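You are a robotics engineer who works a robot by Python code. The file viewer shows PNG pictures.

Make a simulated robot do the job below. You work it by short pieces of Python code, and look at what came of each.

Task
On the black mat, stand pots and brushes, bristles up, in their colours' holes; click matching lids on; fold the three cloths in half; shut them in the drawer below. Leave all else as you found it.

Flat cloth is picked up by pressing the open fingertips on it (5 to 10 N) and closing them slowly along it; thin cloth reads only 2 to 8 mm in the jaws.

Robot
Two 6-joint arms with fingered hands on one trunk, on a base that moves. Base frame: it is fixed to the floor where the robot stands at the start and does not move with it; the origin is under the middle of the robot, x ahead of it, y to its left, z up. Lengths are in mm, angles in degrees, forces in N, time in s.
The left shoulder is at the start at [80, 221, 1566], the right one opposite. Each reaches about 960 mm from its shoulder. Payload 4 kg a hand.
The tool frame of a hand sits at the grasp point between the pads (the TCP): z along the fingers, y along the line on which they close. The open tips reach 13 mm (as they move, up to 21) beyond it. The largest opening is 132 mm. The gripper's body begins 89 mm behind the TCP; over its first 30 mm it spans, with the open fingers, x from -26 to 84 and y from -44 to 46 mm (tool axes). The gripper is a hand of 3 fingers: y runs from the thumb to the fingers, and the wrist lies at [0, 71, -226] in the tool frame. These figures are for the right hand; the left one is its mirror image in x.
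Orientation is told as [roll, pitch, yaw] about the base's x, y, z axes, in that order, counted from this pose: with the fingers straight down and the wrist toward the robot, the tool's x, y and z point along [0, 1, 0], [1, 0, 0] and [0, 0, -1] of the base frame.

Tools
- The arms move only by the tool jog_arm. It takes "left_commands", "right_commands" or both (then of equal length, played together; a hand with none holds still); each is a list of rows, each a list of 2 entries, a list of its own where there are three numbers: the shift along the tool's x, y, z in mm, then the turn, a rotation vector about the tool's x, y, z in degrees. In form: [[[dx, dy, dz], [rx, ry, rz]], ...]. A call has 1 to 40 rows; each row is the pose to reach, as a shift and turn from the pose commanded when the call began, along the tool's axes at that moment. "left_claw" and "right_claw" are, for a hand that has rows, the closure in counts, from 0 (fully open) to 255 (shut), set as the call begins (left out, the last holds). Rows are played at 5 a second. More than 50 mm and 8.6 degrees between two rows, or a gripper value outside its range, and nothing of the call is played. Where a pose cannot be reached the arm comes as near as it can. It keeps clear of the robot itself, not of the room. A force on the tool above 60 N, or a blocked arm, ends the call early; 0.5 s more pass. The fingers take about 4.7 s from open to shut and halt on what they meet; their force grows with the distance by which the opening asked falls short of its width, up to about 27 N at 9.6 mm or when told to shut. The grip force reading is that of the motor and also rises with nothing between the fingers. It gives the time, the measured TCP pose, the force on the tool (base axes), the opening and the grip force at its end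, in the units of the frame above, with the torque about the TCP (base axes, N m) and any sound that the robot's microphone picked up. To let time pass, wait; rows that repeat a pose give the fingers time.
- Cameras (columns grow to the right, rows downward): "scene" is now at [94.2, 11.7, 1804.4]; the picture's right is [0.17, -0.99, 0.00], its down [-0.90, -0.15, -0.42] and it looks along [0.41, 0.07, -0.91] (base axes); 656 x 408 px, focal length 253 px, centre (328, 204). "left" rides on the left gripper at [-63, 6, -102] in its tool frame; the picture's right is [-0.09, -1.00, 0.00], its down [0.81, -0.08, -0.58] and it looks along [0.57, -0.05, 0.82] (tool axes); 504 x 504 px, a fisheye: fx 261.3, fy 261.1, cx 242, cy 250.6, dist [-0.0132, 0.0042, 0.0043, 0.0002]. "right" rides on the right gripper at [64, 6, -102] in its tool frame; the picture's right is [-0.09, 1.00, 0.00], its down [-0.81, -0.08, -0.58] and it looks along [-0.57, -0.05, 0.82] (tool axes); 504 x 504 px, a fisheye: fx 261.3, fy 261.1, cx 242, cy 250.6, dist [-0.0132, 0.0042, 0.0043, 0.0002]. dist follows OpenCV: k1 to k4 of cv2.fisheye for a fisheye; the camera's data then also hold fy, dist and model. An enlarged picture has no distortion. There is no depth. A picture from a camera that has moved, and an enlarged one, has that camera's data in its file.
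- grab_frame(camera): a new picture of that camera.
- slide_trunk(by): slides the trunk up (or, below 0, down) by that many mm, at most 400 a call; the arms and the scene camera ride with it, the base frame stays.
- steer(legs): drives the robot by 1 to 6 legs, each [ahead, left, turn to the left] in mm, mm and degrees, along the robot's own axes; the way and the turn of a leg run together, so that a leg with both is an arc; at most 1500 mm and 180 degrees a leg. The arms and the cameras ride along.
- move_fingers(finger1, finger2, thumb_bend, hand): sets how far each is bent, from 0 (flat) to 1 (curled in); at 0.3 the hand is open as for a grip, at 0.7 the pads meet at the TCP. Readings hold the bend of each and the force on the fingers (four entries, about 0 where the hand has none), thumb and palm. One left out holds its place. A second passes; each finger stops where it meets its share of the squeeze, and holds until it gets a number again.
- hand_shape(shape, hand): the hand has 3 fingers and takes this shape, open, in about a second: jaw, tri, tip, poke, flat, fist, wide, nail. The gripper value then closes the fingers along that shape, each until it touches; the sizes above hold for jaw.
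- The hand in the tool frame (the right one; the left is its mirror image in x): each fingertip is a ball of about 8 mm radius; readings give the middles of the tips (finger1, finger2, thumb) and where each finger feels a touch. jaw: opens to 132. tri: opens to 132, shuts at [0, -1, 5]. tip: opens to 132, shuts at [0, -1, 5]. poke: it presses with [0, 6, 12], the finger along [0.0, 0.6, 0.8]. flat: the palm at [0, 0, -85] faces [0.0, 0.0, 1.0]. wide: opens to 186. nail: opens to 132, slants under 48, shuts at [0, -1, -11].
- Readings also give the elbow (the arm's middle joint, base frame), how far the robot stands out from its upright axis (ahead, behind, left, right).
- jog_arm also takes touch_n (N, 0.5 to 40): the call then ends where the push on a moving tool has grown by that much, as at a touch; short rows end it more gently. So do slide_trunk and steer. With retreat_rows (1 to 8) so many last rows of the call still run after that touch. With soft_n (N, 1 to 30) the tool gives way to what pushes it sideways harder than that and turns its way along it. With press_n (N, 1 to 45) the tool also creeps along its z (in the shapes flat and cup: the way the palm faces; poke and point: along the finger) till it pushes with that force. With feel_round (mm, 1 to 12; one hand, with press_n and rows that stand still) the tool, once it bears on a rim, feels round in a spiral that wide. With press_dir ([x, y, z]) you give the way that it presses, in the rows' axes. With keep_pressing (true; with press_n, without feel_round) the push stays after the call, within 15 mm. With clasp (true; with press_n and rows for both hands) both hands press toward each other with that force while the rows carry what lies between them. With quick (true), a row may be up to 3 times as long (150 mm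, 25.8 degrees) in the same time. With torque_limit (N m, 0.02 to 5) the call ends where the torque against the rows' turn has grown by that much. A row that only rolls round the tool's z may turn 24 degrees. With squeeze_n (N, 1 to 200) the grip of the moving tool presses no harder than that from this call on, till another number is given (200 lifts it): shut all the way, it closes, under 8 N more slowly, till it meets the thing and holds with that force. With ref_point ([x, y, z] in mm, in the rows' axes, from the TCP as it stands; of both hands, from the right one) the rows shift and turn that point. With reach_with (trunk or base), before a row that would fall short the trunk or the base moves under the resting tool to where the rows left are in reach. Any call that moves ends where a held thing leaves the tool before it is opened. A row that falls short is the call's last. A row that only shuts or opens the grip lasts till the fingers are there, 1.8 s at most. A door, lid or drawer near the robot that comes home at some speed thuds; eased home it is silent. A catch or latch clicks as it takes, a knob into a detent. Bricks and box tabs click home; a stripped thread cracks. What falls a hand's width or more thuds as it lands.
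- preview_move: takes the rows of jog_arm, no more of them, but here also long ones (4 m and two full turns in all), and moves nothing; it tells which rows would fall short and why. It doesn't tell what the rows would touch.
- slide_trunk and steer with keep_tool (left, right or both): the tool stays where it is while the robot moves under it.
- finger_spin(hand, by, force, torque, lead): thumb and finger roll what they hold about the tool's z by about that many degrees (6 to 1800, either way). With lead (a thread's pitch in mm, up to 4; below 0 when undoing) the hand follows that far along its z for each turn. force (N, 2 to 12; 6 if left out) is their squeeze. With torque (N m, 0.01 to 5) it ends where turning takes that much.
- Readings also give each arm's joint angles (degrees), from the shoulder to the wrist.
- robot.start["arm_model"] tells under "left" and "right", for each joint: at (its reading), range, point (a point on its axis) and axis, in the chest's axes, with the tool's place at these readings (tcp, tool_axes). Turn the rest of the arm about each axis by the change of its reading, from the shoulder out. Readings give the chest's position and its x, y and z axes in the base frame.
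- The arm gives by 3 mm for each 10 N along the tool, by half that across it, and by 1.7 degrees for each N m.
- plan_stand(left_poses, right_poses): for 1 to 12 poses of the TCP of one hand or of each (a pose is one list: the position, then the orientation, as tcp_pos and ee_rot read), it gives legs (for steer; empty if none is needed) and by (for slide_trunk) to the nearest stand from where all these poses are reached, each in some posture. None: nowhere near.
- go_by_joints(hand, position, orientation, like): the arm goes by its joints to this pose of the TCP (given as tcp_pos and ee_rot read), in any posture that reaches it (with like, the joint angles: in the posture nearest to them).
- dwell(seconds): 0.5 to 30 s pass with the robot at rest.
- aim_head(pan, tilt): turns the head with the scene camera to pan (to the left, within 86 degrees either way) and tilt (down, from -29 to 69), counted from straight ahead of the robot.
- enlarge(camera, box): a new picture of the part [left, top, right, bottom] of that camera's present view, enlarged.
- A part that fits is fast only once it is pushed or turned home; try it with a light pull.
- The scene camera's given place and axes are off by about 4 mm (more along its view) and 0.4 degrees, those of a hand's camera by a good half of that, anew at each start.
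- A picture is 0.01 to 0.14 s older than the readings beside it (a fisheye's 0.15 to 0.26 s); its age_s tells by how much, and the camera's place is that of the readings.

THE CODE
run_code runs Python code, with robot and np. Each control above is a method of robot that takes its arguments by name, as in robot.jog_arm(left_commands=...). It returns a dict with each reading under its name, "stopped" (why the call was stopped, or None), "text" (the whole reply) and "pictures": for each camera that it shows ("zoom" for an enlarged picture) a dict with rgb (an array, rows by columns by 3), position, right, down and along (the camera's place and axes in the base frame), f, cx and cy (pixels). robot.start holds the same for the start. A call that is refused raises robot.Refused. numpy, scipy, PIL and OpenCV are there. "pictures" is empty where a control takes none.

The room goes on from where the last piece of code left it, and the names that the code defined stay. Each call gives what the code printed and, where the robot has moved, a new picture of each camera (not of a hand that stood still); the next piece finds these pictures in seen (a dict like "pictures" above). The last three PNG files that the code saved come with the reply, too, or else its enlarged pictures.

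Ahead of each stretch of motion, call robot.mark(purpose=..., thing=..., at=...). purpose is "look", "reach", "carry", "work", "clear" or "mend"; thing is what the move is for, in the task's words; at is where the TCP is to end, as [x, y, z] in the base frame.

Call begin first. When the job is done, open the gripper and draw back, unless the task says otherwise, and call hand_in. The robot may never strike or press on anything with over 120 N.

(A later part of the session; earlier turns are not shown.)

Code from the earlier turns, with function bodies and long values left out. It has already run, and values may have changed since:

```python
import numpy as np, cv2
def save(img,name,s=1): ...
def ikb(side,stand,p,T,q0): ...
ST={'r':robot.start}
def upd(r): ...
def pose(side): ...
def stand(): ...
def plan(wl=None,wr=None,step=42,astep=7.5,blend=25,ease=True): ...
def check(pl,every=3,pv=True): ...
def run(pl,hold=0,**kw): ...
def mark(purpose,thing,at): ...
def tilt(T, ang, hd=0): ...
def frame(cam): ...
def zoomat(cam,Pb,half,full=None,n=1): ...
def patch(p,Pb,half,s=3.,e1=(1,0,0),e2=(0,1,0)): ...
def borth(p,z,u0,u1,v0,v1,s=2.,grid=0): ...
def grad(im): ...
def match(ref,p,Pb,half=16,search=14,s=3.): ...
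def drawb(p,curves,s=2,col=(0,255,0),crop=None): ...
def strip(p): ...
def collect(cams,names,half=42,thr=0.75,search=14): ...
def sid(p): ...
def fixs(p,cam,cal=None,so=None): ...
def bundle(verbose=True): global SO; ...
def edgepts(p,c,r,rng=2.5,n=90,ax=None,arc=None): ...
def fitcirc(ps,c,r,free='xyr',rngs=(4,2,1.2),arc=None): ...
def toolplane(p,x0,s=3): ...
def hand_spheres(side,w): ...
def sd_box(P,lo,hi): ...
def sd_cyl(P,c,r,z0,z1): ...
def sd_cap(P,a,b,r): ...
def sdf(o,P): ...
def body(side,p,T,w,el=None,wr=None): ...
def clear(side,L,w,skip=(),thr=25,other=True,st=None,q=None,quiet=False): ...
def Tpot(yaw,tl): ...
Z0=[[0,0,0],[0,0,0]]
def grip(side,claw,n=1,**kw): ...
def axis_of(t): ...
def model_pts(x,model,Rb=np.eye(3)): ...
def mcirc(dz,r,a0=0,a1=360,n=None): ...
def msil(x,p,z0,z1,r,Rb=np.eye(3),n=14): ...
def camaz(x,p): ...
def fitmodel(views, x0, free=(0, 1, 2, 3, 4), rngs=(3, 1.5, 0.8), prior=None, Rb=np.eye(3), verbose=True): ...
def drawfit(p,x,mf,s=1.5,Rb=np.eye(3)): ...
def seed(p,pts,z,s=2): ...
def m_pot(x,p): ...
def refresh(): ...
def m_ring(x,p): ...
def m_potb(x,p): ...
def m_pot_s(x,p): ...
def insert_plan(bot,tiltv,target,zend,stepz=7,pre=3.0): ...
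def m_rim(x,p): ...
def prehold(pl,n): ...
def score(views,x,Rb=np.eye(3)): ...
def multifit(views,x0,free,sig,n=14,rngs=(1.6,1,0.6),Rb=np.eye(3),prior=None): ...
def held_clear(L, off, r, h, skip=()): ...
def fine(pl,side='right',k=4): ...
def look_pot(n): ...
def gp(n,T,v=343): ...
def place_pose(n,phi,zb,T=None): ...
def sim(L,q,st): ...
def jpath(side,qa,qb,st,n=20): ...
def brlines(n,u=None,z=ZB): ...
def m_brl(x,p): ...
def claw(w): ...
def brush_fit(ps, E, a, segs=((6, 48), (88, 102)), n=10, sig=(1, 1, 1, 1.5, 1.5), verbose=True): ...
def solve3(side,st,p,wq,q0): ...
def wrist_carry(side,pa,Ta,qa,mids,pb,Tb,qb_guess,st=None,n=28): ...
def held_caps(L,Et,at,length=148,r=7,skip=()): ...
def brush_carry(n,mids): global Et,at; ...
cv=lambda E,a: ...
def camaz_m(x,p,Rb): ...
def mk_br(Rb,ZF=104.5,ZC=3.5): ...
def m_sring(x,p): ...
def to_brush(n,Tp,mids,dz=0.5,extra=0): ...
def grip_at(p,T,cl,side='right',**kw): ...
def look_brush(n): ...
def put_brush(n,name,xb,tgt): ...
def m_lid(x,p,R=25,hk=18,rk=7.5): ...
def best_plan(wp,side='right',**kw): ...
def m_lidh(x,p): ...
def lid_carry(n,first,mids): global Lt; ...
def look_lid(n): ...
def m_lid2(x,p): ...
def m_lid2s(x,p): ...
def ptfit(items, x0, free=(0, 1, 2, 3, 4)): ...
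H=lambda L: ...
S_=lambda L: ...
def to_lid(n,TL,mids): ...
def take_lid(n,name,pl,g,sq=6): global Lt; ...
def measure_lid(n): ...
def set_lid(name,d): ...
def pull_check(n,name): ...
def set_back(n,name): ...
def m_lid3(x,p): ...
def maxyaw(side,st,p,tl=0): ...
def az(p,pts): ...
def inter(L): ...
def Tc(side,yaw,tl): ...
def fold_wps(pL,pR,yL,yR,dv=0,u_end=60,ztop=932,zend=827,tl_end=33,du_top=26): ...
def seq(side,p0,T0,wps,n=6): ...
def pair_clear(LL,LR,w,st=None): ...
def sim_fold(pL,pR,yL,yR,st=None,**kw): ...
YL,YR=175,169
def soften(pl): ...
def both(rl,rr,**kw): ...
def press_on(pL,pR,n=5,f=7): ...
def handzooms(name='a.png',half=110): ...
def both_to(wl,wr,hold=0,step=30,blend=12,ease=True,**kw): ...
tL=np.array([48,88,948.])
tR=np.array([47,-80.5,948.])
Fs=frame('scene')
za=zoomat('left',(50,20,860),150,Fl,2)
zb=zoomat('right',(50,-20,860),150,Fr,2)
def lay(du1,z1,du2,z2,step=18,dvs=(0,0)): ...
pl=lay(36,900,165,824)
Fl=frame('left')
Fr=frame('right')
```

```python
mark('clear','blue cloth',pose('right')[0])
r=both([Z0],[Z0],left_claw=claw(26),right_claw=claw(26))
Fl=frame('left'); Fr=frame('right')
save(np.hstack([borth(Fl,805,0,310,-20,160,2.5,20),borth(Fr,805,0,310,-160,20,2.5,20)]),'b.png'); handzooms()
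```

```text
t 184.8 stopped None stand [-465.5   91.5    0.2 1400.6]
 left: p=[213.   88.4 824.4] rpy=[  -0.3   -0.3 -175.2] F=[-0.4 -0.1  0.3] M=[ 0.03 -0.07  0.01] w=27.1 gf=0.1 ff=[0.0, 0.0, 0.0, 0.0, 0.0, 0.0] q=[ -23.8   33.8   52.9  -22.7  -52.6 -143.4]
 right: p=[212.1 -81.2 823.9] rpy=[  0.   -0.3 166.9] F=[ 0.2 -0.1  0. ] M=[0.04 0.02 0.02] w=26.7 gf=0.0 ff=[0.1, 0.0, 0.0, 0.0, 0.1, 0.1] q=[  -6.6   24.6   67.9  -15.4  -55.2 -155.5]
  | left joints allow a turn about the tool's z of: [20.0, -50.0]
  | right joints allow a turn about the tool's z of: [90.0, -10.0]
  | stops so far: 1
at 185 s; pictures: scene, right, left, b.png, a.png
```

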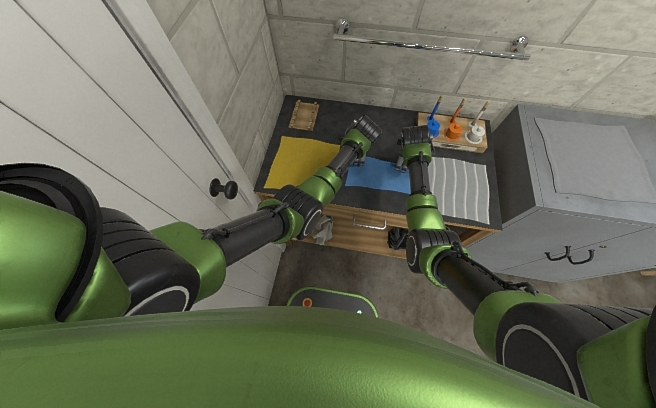

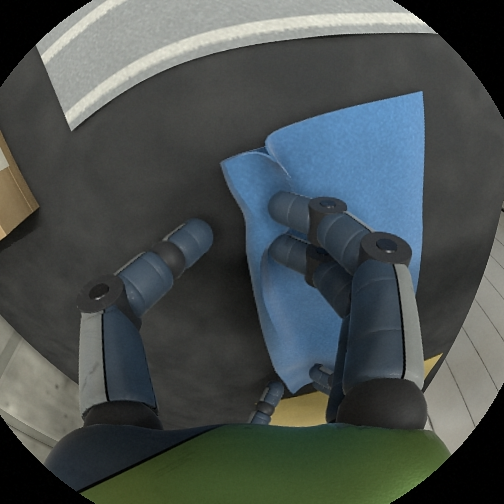

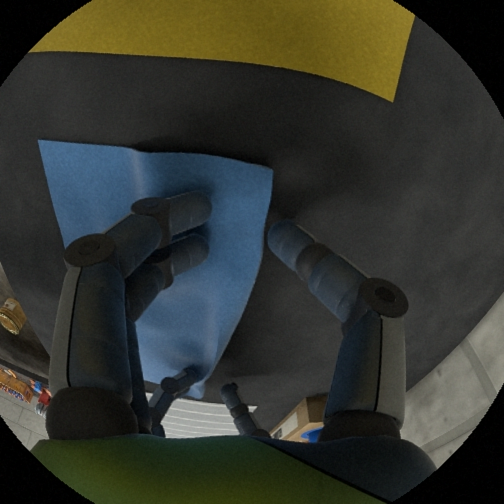

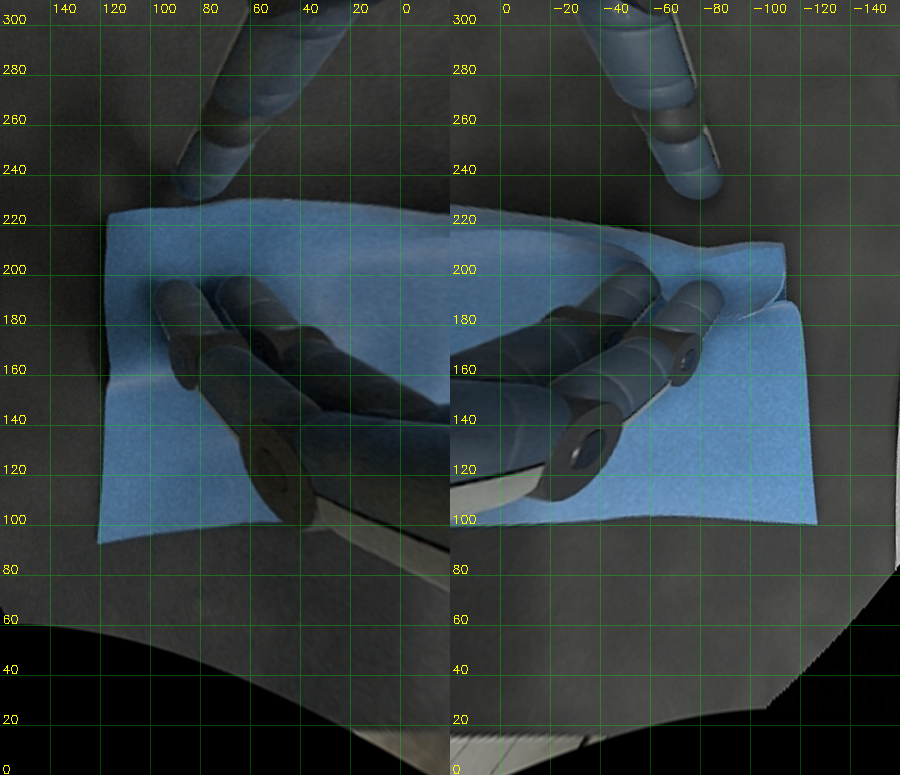

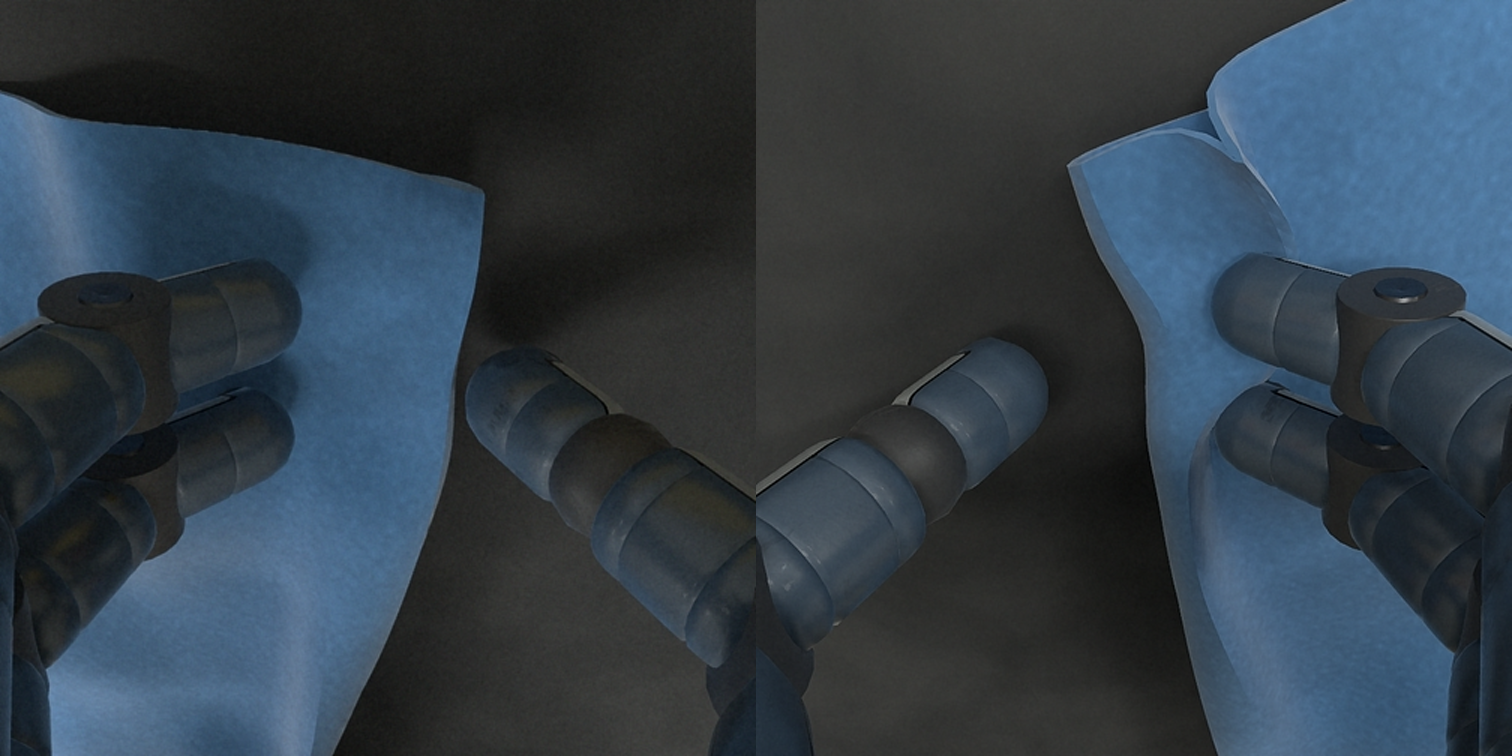

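```python
print(stand()); 
for s in ('left','right'): print(s,pose(s))
F=frame('scene'); save(F['rgb'],'s.png',2)
z=zoomat('scene',(155,150,802),120,F,1)
save(borth(z,803,-20,340,-160,460,2.0,50),'o.png')
handzooms('h.png')
print(ST['r']['text'])
```

```text
(np.float64(-465.51185608186665), np.float64(91.49623952499587), np.float64(0.1999999999999993), np.float64(1400.6))
left (array([213. ,  88.4, 824.4]), array([[ 0.1, -1. , -0. ],
       [-1. , -0.1,  0. ],
       [-0. ,  0. , -1. ]]))
right (array([212.1, -81.2, 823.9]), array([[-0.2, -1. , -0. ],
       [-1. ,  0.2,  0. ],
       [ 0. ,  0. , -1. ]]))
time_s: 184.8
left_tcp_pos: [727.9, 334.0, 824.4]
left_ee_rot: [-0.3, -0.3, -162.8]
left_force: [-0.4, -0.2, 0.3]
left_mean force: [-0.4, -0.52, 0.38]
left_torque: [0.04, -0.06, 0.01]
left_gripper_width: 27.1
left_gripper_force: 0.1
left_shape: jaw
left_bend: [0.62, 0.62, 0.62]
left_finger forces: [0.0, 0.0, 0.0, 0.0, 0.0, 0.0]
left_fingertips: [[-11.5, 20.4, 5.2], [12.3, 21.3, 4.0], [0.3, -22.0, 3.7]]
left_joint angles: [-23.8, 33.8, 0.0, 52.9, -22.7, -52.6, -143.4]
left_elbow: [325.0, 378.0, 1110.0]
right_tcp_pos: [763.5, 168.1, 823.9]
right_ee_rot: [0.0, -0.3, 179.3]
right_force: [0.2, -0.1, 0.0]
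right_mean force: [0.04, 0.45, 0.25]
right_torque: [0.03, 0.03, 0.02]
right_gripper_width: 26.7
right_gripper_force: 0.0
right_shape: jaw
right_bend: [0.62, 0.62, 0.62]
right_finger forces: [0.1, 0.0, 0.0, 0.0, 0.1, 0.1]
right_fingertips: [[12.2, 21.3, 5.3], [-12.3, 20.7, 5.3], [-0.3, -21.3, 4.7]]
right_joint angles: [-6.6, 24.6, 0.0, 67.9, -15.4, -55.2, -155.5]
right_elbow: [366.0, 56.0, 1076.0]
left joints allow a turn about the tool's z of: [20.0, -50.0]
right joints allow a turn about the tool's z of: [90.0, -10.0]
trunk travel left (down, up): [-653.0, 187.0]
robot x, y, heading: [60.7, 190.0, 12.6]
stands out: [750.0, 290.0, 320.0, 300.0]
chest position: [64.6, 191.3, 1400.6]
chest axes: [[0.9758, 0.2187, -0.0032], [-0.2187, 0.9758, 0.0005], [0.0033, 0.0003, 1.0]]
head pan, tilt: [9.7, 65.3]
stops so far: 1
at 185 s; pictures: s.png, o.png, h.png
```

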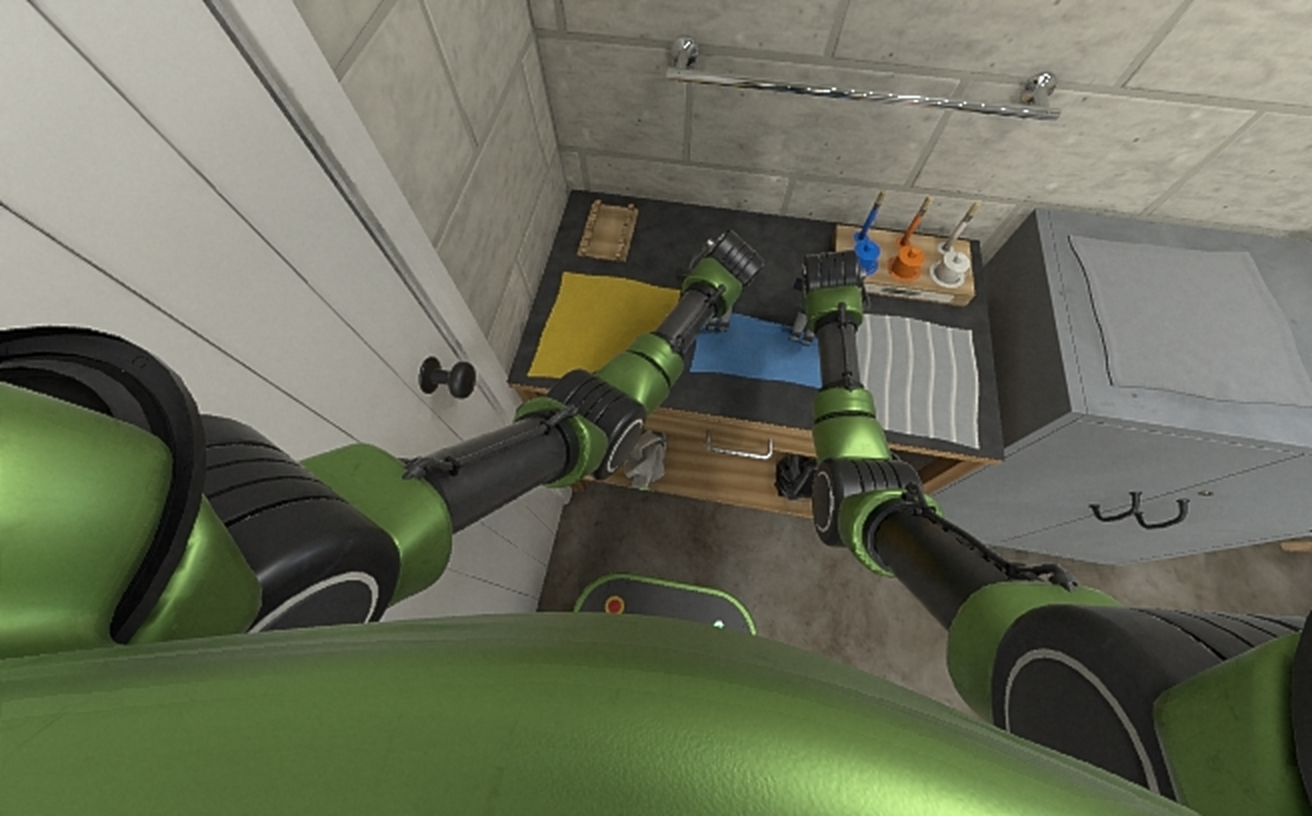

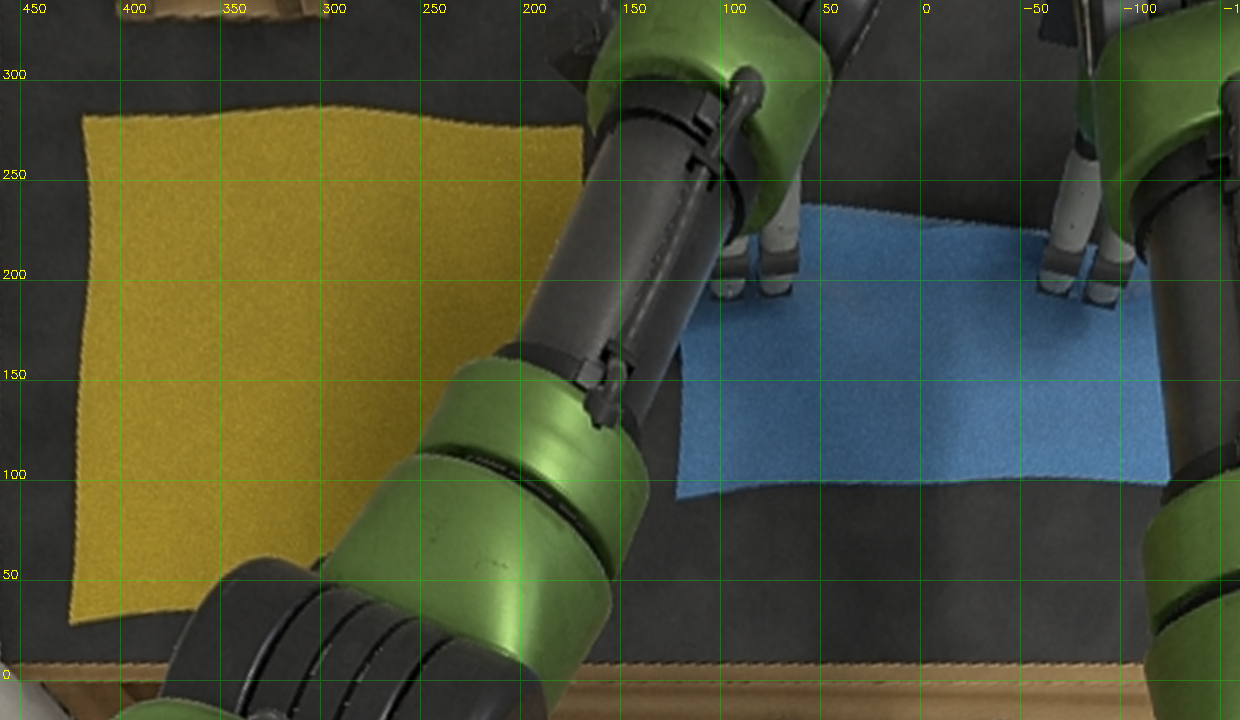

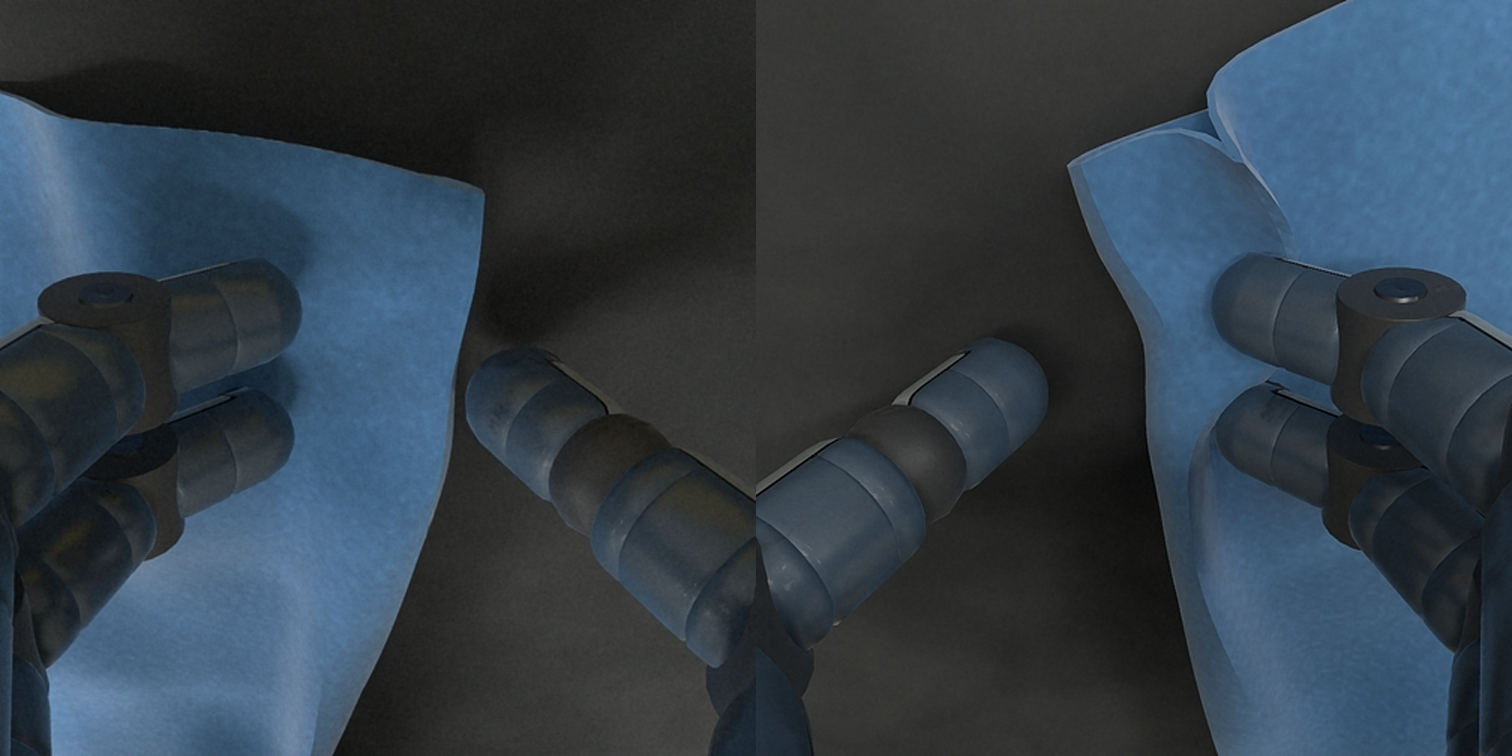

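```python
pics=[k for k,v in globals().items() if isinstance(v,dict) and 'rgb' in v]
print([(k,globals()[k]['rgb'].shape) for k in pics])
import os,glob
print(sorted(glob.glob('*.png'),key=os.path.getmtime)[-30:])
st=stand()
for side,v in (('left',373),('left',365),('right',211),('right',215)):
    print(side,v,maxyaw(side,st,np.array([147,v,815.]),-1))
```

```text
[('Z', (408, 656, 3)), ('z', (408, 656, 3)), ('A1', (408, 656, 3)), ('A2', (408, 656, 3)), ('zt', (504, 504, 3)), ('ref', (408, 656, 3)), ('A1f', (408, 656, 3)), ('A2f', (408, 656, 3)), ('Fr', (504, 504, 3)), ('Fl', (504, 504, 3)), ('Fs', (408, 656, 3)), ('zr', (408, 656, 3)), ('zp', (504, 504, 3)), ('zsn', (408, 656, 3)), ('zw', (504, 504, 3)), ('zws', (504, 504, 3)), ('zs1', (408, 656, 3)), ('zb', (504, 504, 3)), ('zo', (504, 504, 3)), ('zbr', (408, 656, 3)), ('zbl', (504, 504, 3)), ('zb0', (504, 504, 3)), ('zb1', (504, 504, 3)), ('zbl2', (504, 504, 3)), ('zb2', (504, 504, 3)), ('zh', (504, 504, 3)), ('ze', (504, 504, 3)), ('zsb', (408, 656, 3)), ('zb3', (504, 504, 3)), ('zl', (504, 504, 3)), ('zro', (504, 504, 3)), ('zsl', (408, 656, 3)), ('zk', (504, 504, 3)), ('zz', (504, 504, 3)), ('zs_', (408, 656, 3)), ('zs2', (408, 656, 3)), ('zd', (408, 656, 3)), ('zkn', (408, 656, 3)), ('S0f', (408, 656, 3)), ('wf', (408, 656, 3)), ('drf', (408, 656, 3)), ('Rf', (504, 504, 3)), ('Lf', (504, 504, 3)), ('zf', (408, 656, 3)), ('zf2', (504, 504, 3)), ('za', (504, 504, 3)), ('F', (408, 656, 3))]
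['c.png', 'b.png', 'a.png', 's.png', 'o.png', 'h.png']
left 373 (162, array([   5.,   14.,   81.,  -10.,  -58., -164.]))
left 365 (164, array([   4.,   14.,   81.,   -9.,  -57., -166.]))
right 211 (128, array([   0.,   20.,   80.,  -10.,  -70., -150.]))
right 215 (128, array([   0.,   20.,   80.,  -10.,  -70., -150.]))
at 185 s; pictures: none, as the robot has not moved
```

```python
ims=[]
for k in ['S0f','wf','drf','A1f','zf','Fs']:
    im=borth(globals()[k],803,-20,320,-460,460,0.8,50); ims.append(im)
save(np.vstack([np.hstack(ims[0:2]),np.hstack(ims[2:4]),np.hstack(ims[4:6])]),'a.png')
q0=np.array([0,20,0,80,-10,-70,-150.])
for side,v,yaw in (('left',373,157),('left',373,160),('left',365,162),('right',211,178),('right',215,180),('right',211,170),('right',211,185)):
    q,e,el,wr=ikb(side,st,np.array([147,v,815.]),Tc(side,yaw,-1),q0); print(side,v,yaw,q.round(),round(e,2),el.round(),wr.round())
```

```text
left 373 157 [   4.   15.    0.   80.  -14.  -59. -158.] 0.0 [-257.  321. 1048.] [  86.  345. 1042.]
left 373 160 [   4.   14.    0.   81.  -12.  -58. -162.] 0.0 [-259.  322. 1048.] [  84.  349. 1042.]
left 365 162 [   4.   14.    0.   81.  -11.  -58. -163.] 0.0 [-260.  320. 1047.] [  84.  343. 1042.]
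right 211 178 [ -36.   35.    0.   50.  -28.  -55. -131.] 0.0 [-191.   14. 1114.] [  80.  213. 1042.]
right 215 180 [ -36.   35.    0.   49.  -27.  -54. -133.] 0.0 [-190.   15. 1115.] [  80.  215. 1042.]
right 211 170 [ -37.   36.    0.   47.  -33.  -59. -122.] 0.0 [-186.   22. 1121.] [  81.  223. 1042.]
right 211 185 [ -35.   33.    0.   52.  -24.  -53. -140.] 0.0 [-194.    8. 1109.] [  81.  205. 1042.]
at 185 s; pictures: a.png
```

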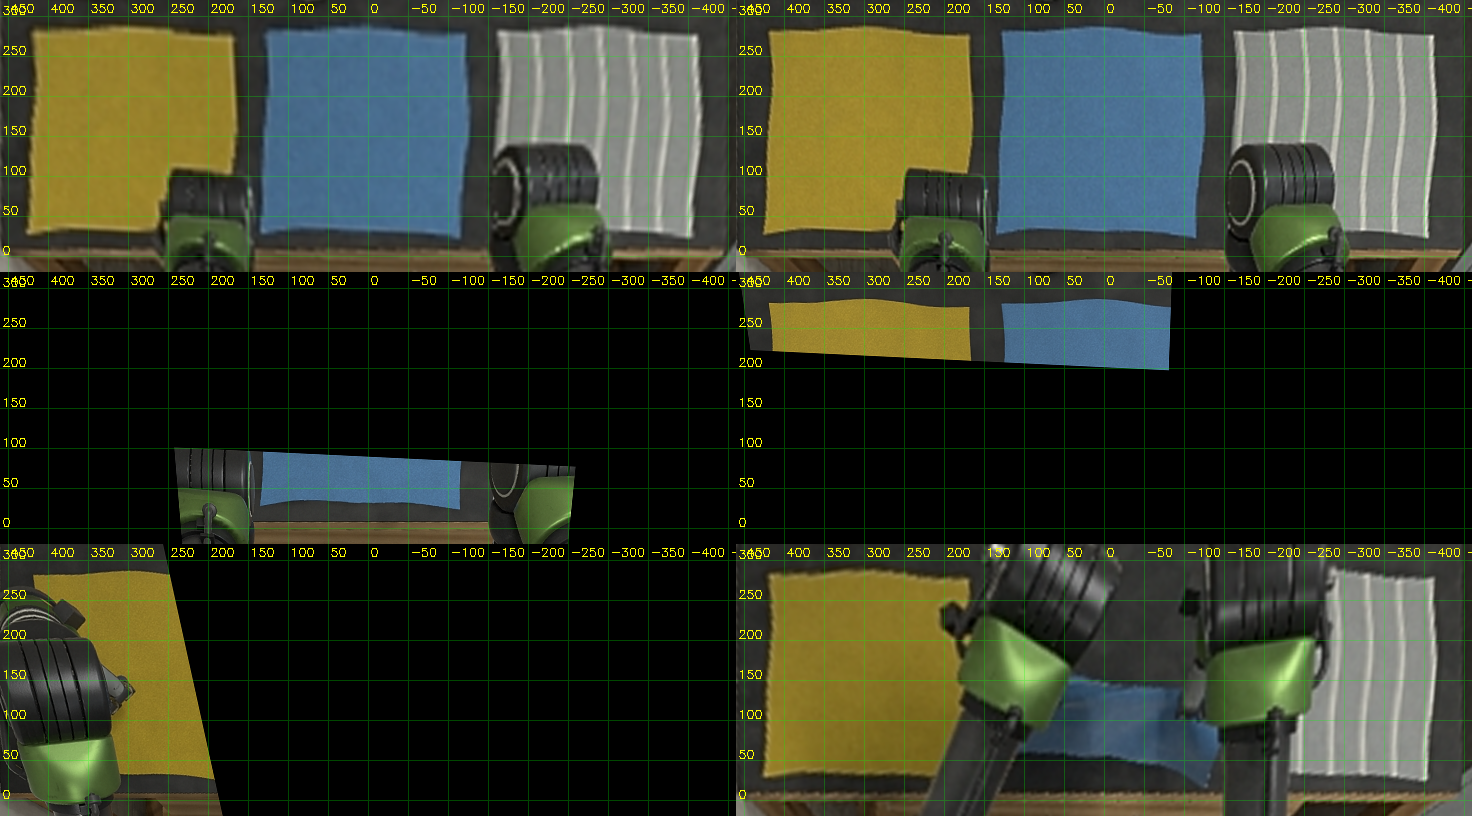

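```python
TL=Tc('left',160,-1); TR=Tc('right',178,-1)
pL=np.array([148,371,821.]); pR=np.array([143,210,821.])
(a,Ta),(b,Tb)=pose('left'),pose('right')
wl=[(a+[0,2,30],None),(np.array([160,330,866.]),TL),(pL+[0,0,26],TL),(pL,TL)]
wr=[(b+[0,2,30],None),(np.array([156,168,866.]),TR),(pR+[0,0,26],TR),(pR,TR)]
plY=soften(plan(wl=wl,wr=wr,step=36,blend=18))
print(len(plY['left']))
check(plY)
for s in ('left','right'): clear(s,plY[s],44,skip=('mat',),other=False)
pair_clear(plY['left'],plY['right'],44)
# later lift and lay
def seq(p,T,dv):
    P=[p,p+[0,0,25],np.array([80,p[1]+dv*0.7,915]),np.array([12,p[1]+dv,948]),np.array([48,p[1]+dv,900]),np.array([110,p[1]+dv,862]),np.array([177,p[1]+dv,824])]
    return [(x,T) for x in P]
LL=seq(pL,TL,-22); LR=seq(pR,TR,-19)
for s,L in (('left',LL),('right',LR)):
    clear(s,L,10,skip=('mat',),other=False)
    q=q0.copy()
    for p,T in L:
        q,e,el,wr_=ikb(s,st,p,T,q); print(s,p.round(),q.round(),round(e,2),el.round())
pair_clear(LL,LR,10)
```

```text
12
left 12 rows
  0 p=[212.8  90.6 843.3] e= 0.0 dq=   4 q=[ -23.4   33.3   56.4  -21.5  -55.6 -145.2] el=[-170.7  218.2 1108.7] wr=[ 143.6   83.6 1069.3]
  3 p=[191.5 187.6 859.1] e= 0.0 dq=   5 q=[ -15.3   24.1   74.   -18.4  -63.  -150.9] el=[-207.7  263.  1074.5] wr=[ 124.4  173.5 1085.4]
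  6 p=[168.9 289.6 864. ] e= 0.0 dq=   4 q=[  -5.2   18.2   83.6  -15.6  -65.9 -155.9] el=[-236.2  298.3 1057. ] wr=[ 105.   268.2 1090.6]
  9 p=[148.  370.9 834.9] e= 0.0 dq=   3 q=[   4.    14.7   83.8  -11.5  -61.1 -162.2] el=[-257.4  321.5 1048.2] wr=[  85.5  346.8 1061.6]
 11 p=[148. 371. 821.] e= 0.0 dq=   1 q=[   4.    14.6   81.5  -11.8  -58.9 -161.7] el=[-257.7  321.5 1048.1] wr=[  85.5  346.9 1047.7]
right 12 rows
  0 p=[211.9 -78.9 843.3] e= 0.0 dq=   3 q=[  -7.    24.8   70.2  -15.1  -58.1 -156.1] el=[-197.2 -106.1 1076.5] wr=[ 144.1  -63.2 1069.3]
  3 p=[189.3  21.1 858.8] e= 0.0 dq=   4 q=[ -17.4   24.5   73.3  -18.4  -62.7 -150.5] el=[-206.2  -72.5 1075.6] wr=[ 121.7   31.5 1085.2]
  6 p=[165.6 125.7 863.9] e= 0.0 dq=   3 q=[ -28.    27.6   69.4  -21.9  -64.2 -144.2] el=[-204.8  -32.1 1086.2] wr=[  98.5  130.4 1090.6]
  9 p=[143.1 209.8 835.3] e= 0.0 dq=   6 q=[ -36.2   32.8   56.   -27.   -59.5 -133.8] el=[-198.2    9.6 1106.6] wr=[  76.4  212.3 1062.1]
 11 p=[143. 210. 821.] e= 0.0 dq=   1 q=[ -36.3   33.3   52.7  -27.8  -57.  -132.3] el=[-196.2   11.2 1108.7] wr=[  76.3  212.5 1047.8]
every row is in reach
left fingertips at the last pose, as now bent (base frame): [[580.0, 595.0, 815.0], [593.0, 575.0, 815.0], [623.0, 608.0, 815.0]]
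right fingertips at the last pose, as now bent (base frame): [[615.0, 423.0, 817.0], [610.0, 446.0, 817.0], [655.0, 442.0, 817.0]]
 left n=12 ikerr=0.0 qmin=[ -23.   15.   56.  -22.  -66. -162.] qmax=[   4.   33.   86.  -12.  -56. -145.] dq=8 {'lwall': (23.2, 'cam', 11)}
 right n=12 ikerr=0.0 qmin=[ -36.   24.   53.  -28.  -64. -156.] qmax=[  -7.   33.   73.  -15.  -57. -132.] dq=6 {}
 pair (np.float64(6.6), 'wrist', 'wrist', 11)
 left n=7 ikerr=0.0 qmin=[   1.   -1.   75.  -14.  -85. -165.] qmax=[   4.   19.  123.  -11.  -58. -158.] dq=23 {'lwall': (23.2, 'cam', 1)}
left [148. 371. 821.] [   4.   15.    0.   82.  -12.  -59. -162.] 0.0 [-258.  321. 1048.]
left [148. 371. 846.] [   4.   15.    0.   85.  -11.  -63. -163.] 0.0 [-257.  322. 1048.]
left [ 80. 356. 915.] [   3.    7.    0.  108.  -11.  -77. -164.] 0.0 [-309.  316. 1033.]
left [ 12. 349. 948.] [   2.   -1.    0.  123.  -11.  -85. -165.] 0.0 [-360.  313. 1025.]
left [ 48. 349. 900.] [   2.    1.    0.  112.  -12.  -76. -163.] 0.0 [-344.  313. 1027.]
left [110. 349. 862.] [   2.    9.    0.   96.  -13.  -68. -161.] 0.0 [-293.  315. 1037.]
left [177. 349. 824.] [   1.   19.    0.   75.  -14.  -58. -158.] 0.0 [-229.  316. 1060.]
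 right n=7 ikerr=0.0 qmin=[ -44.   16.   46.  -28.  -88. -140.] qmax=[ -33.   37.  101.  -25.  -53. -132.] dq=27 {}
right [143. 210. 821.] [ -36.   33.    0.   53.  -28.  -57. -132.] 0.0 [-196.   11. 1109.]
right [143. 210. 846.] [ -36.   33.    0.   58.  -27.  -61. -135.] 0.0 [-199.    9. 1106.]
right [ 80. 197. 915.] [ -39.   23.    0.   85.  -25.  -78. -140.] 0.0 [-247.  -15. 1071.]
right [ 12. 191. 948.] [ -44.   16.    0.  101.  -27.  -88. -140.] 0.0 [-285.  -31. 1052.]
right [ 48. 191. 900.] [ -41.   18.    0.   90.  -26.  -79. -138.] 0.0 [-272.  -29. 1057.]
right [110. 191. 862.] [ -37.   25.    0.   73.  -25.  -68. -138.] 0.0 [-232.  -13. 1078.]
right [177. 191. 824.] [ -33.   37.    0.   46.  -27.  -53. -135.] 0.0 [-171.   11. 1126.]
 pair (np.float64(3.3), 'wrist', 'wrist', 3)
at 185 s; pictures: scene
```

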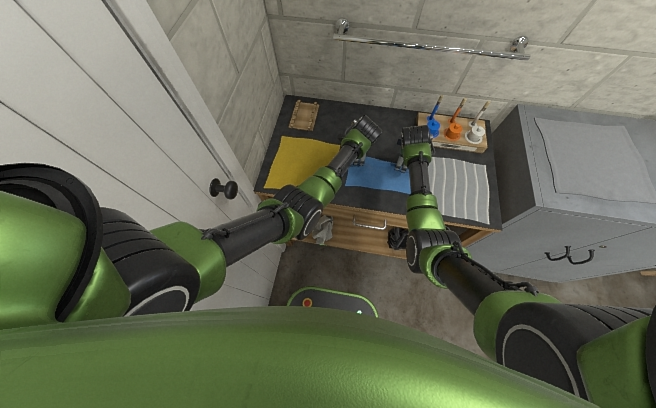

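```python
TR=Tc('right',180,-1); pR=np.array([143,207,821.])
wl=[(a+[0,2,30],None),(np.array([160,330,866.]),TL),(pL+[0,0,26],TL),(pL,TL)]
wr=[(b+[0,2,30],None),(np.array([156,165,866.]),TR),(pR+[0,0,26],TR),(pR,TR)]
plY=soften(plan(wl=wl,wr=wr,step=34,blend=18))
check(plY,every=20); pair_clear(plY['left'],plY['right'],44)
mark('reach','yellow cloth',(pL+pR)/2)
r=run(plY,hold=1,left_claw=claw(44),right_claw=claw(44))
F=frame('scene'); z=zoomat('scene',(155,150,802),120,F,1)
save(borth(z,803,-20,340,-160,460,2.0,50),'o.png')
handzooms('h.png',170)
```

```text
left 13 rows
  0 p=[212.9  90.1 841.6] e= 0.0 dq=   3 q=[ -23.4   33.4   55.9  -21.6  -55.3 -145.1] el=[-170.2  217.8 1109.1] wr=[ 143.7   83.1 1067.6]
 12 p=[148. 371. 821.] e= 0.0 dq=   1 q=[   4.    14.6   81.5  -11.8  -58.9 -161.7] el=[-257.7  321.5 1048.1] wr=[  85.5  346.9 1047.7]
right 13 rows
  0 p=[212.  -79.5 841.4] e= 0.0 dq=   3 q=[  -6.9   24.8   69.9  -15.1  -57.8 -156. ] el=[-197.1 -106.3 1076.5] wr=[ 144.3  -63.8 1067.4]
 12 p=[143. 207. 821.] e= 0.0 dq=   1 q=[ -35.8   32.6   54.   -26.4  -56.4 -135.2] el=[-198.2    7.5 1105.6] wr=[  76.3  207.  1047.8]
every row is in reach
left fingertips at the last pose, as now bent (base frame): [[580.0, 595.0, 815.0], [593.0, 575.0, 815.0], [623.0, 608.0, 815.0]]
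right fingertips at the last pose, as now bent (base frame): [[616.0, 419.0, 817.0], [611.0, 442.0, 817.0], [655.0, 440.0, 817.0]]
 pair (np.float64(12.0), 'wrist', 'wrist', 10)
t 188.6 stopped None stand [-466.1   93.5    0.2 1400.6]
 left: p=[148.  370.5 819.9] rpy=[  -0.2   -1.  -160. ] F=[0.6 0.8 0.5] M=[-0.12  0.12  0.  ] w=44.2 gf=0.1 ff=[0.0, 0.1, 0.0, 0.1, 0.0, 0.0] q=[   3.7   14.5   82.1  -11.9  -59.1 -161.4]
 right: p=[143.1 207.4 821.4] rpy=[ -0.1  -0.9 180. ] F=[ 0.5 -0.2  0. ] M=[0.05 0.08 0.02] w=44.2 gf=0.1 ff=[0.0, 0.0, 0.0, 0.1, 0.0, 0.0] q=[ -35.6   31.9   55.6  -26.1  -56.8 -135.7]
  | left joints allow a turn about the tool's z of: [0.0, -130.0]
  | right joints allow a turn about the tool's z of: [50.0, -20.0]
  | stops so far: 1
at 189 s; pictures: scene, right, left, o.png, h.png
```

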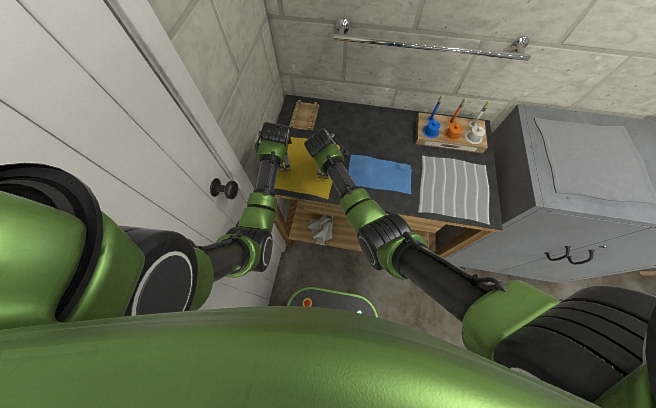

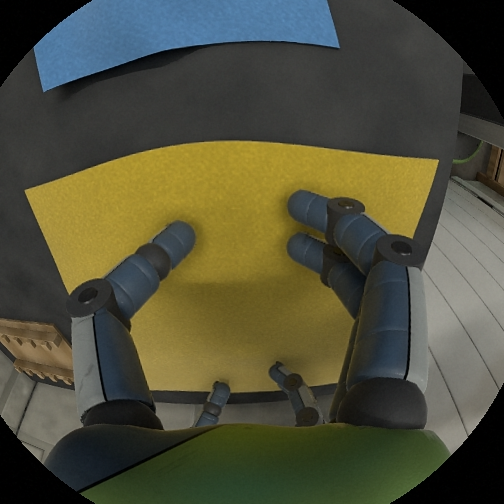

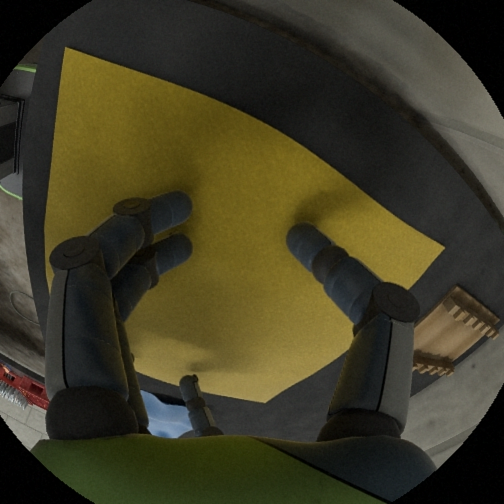

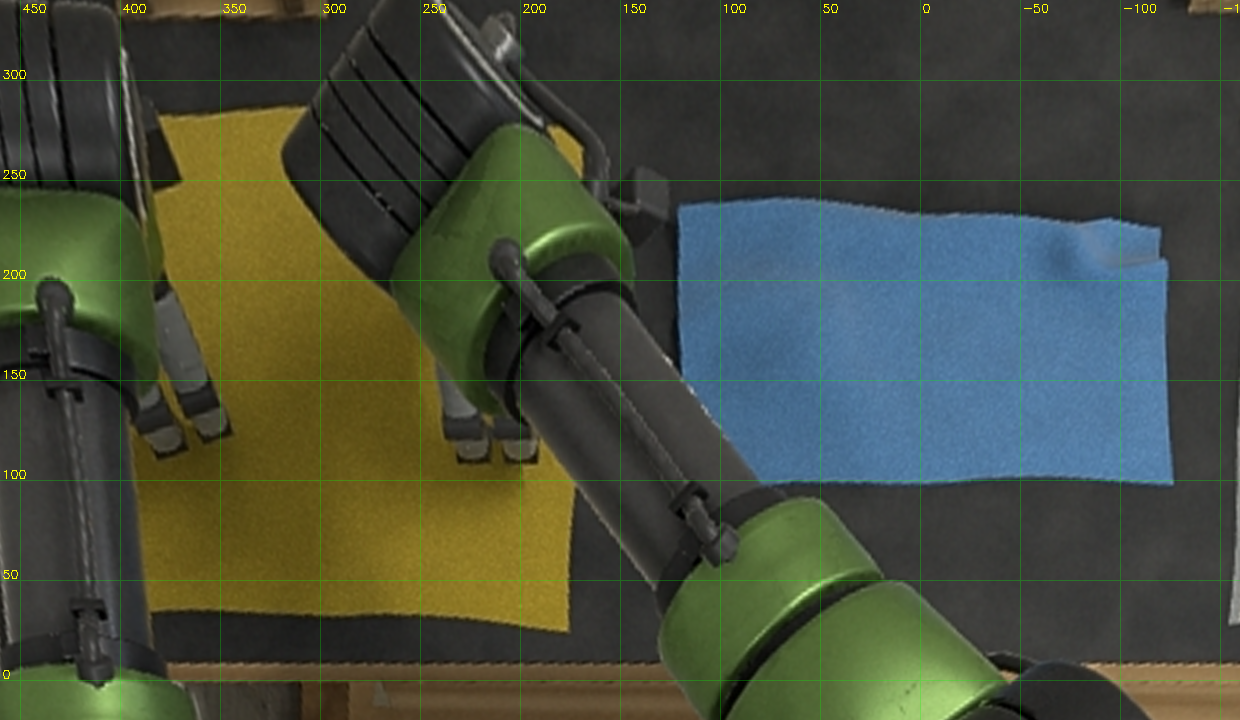

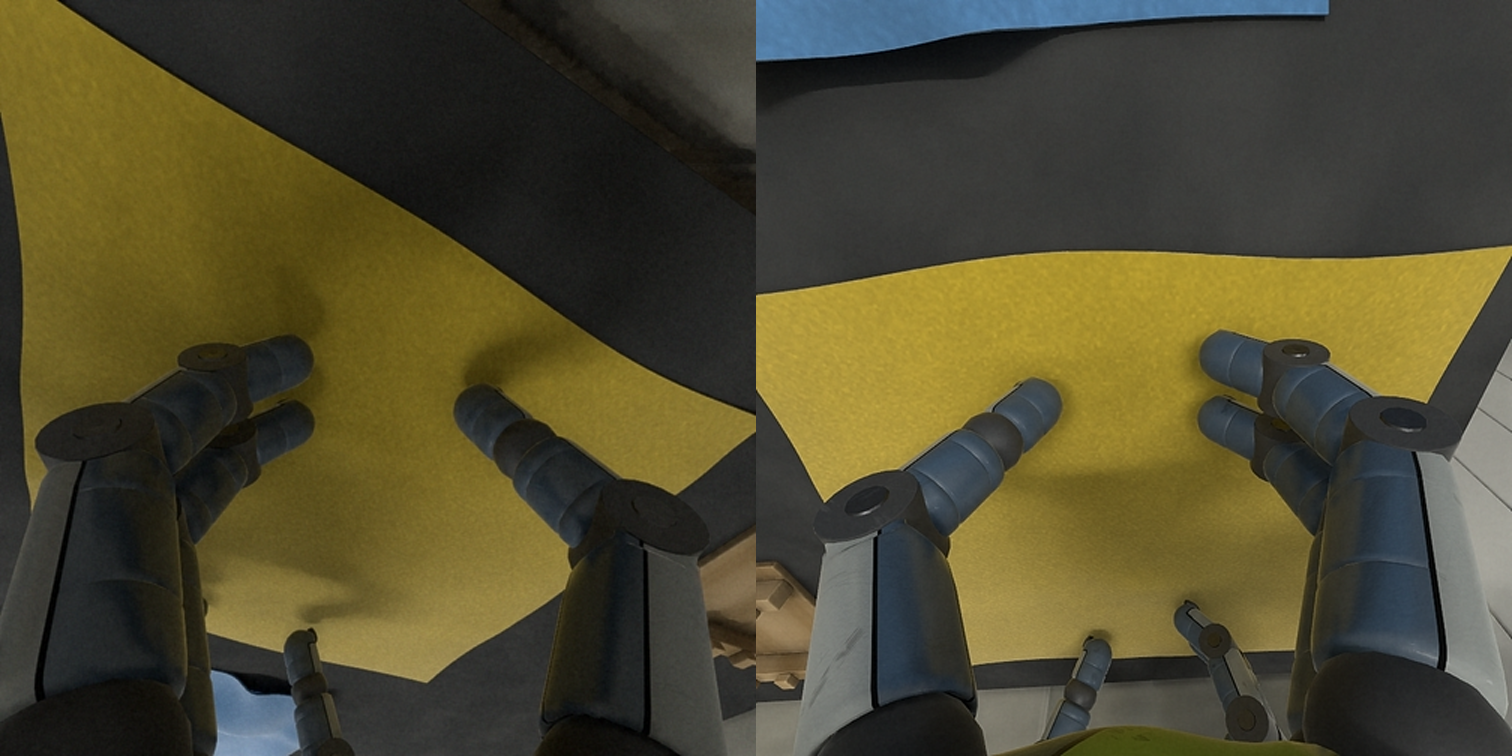

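```python
Fl=frame('left'); z1=zoomat('left',(170,115,806),45,Fl,1)
Fr=frame('right'); z2=zoomat('right',(165,115,806),120,Fr,1)
save(np.hstack([cv2.resize(z1['rgb'],None,fx=1.5,fy=1.5,interpolation=cv2.INTER_CUBIC),cv2.resize(z2['rgb'],None,fx=1.5,fy=1.5,interpolation=cv2.INTER_CUBIC)]),'h.png')
F=frame('scene'); z=zoomat('scene',(165,0,802),55,F,1)
im=z['rgb'].astype(float); save(np.clip((im-60)*1.8,0,255).astype(np.uint8),'b.png',2)
```

```text
at 189 s; pictures: h.png, b.png
```

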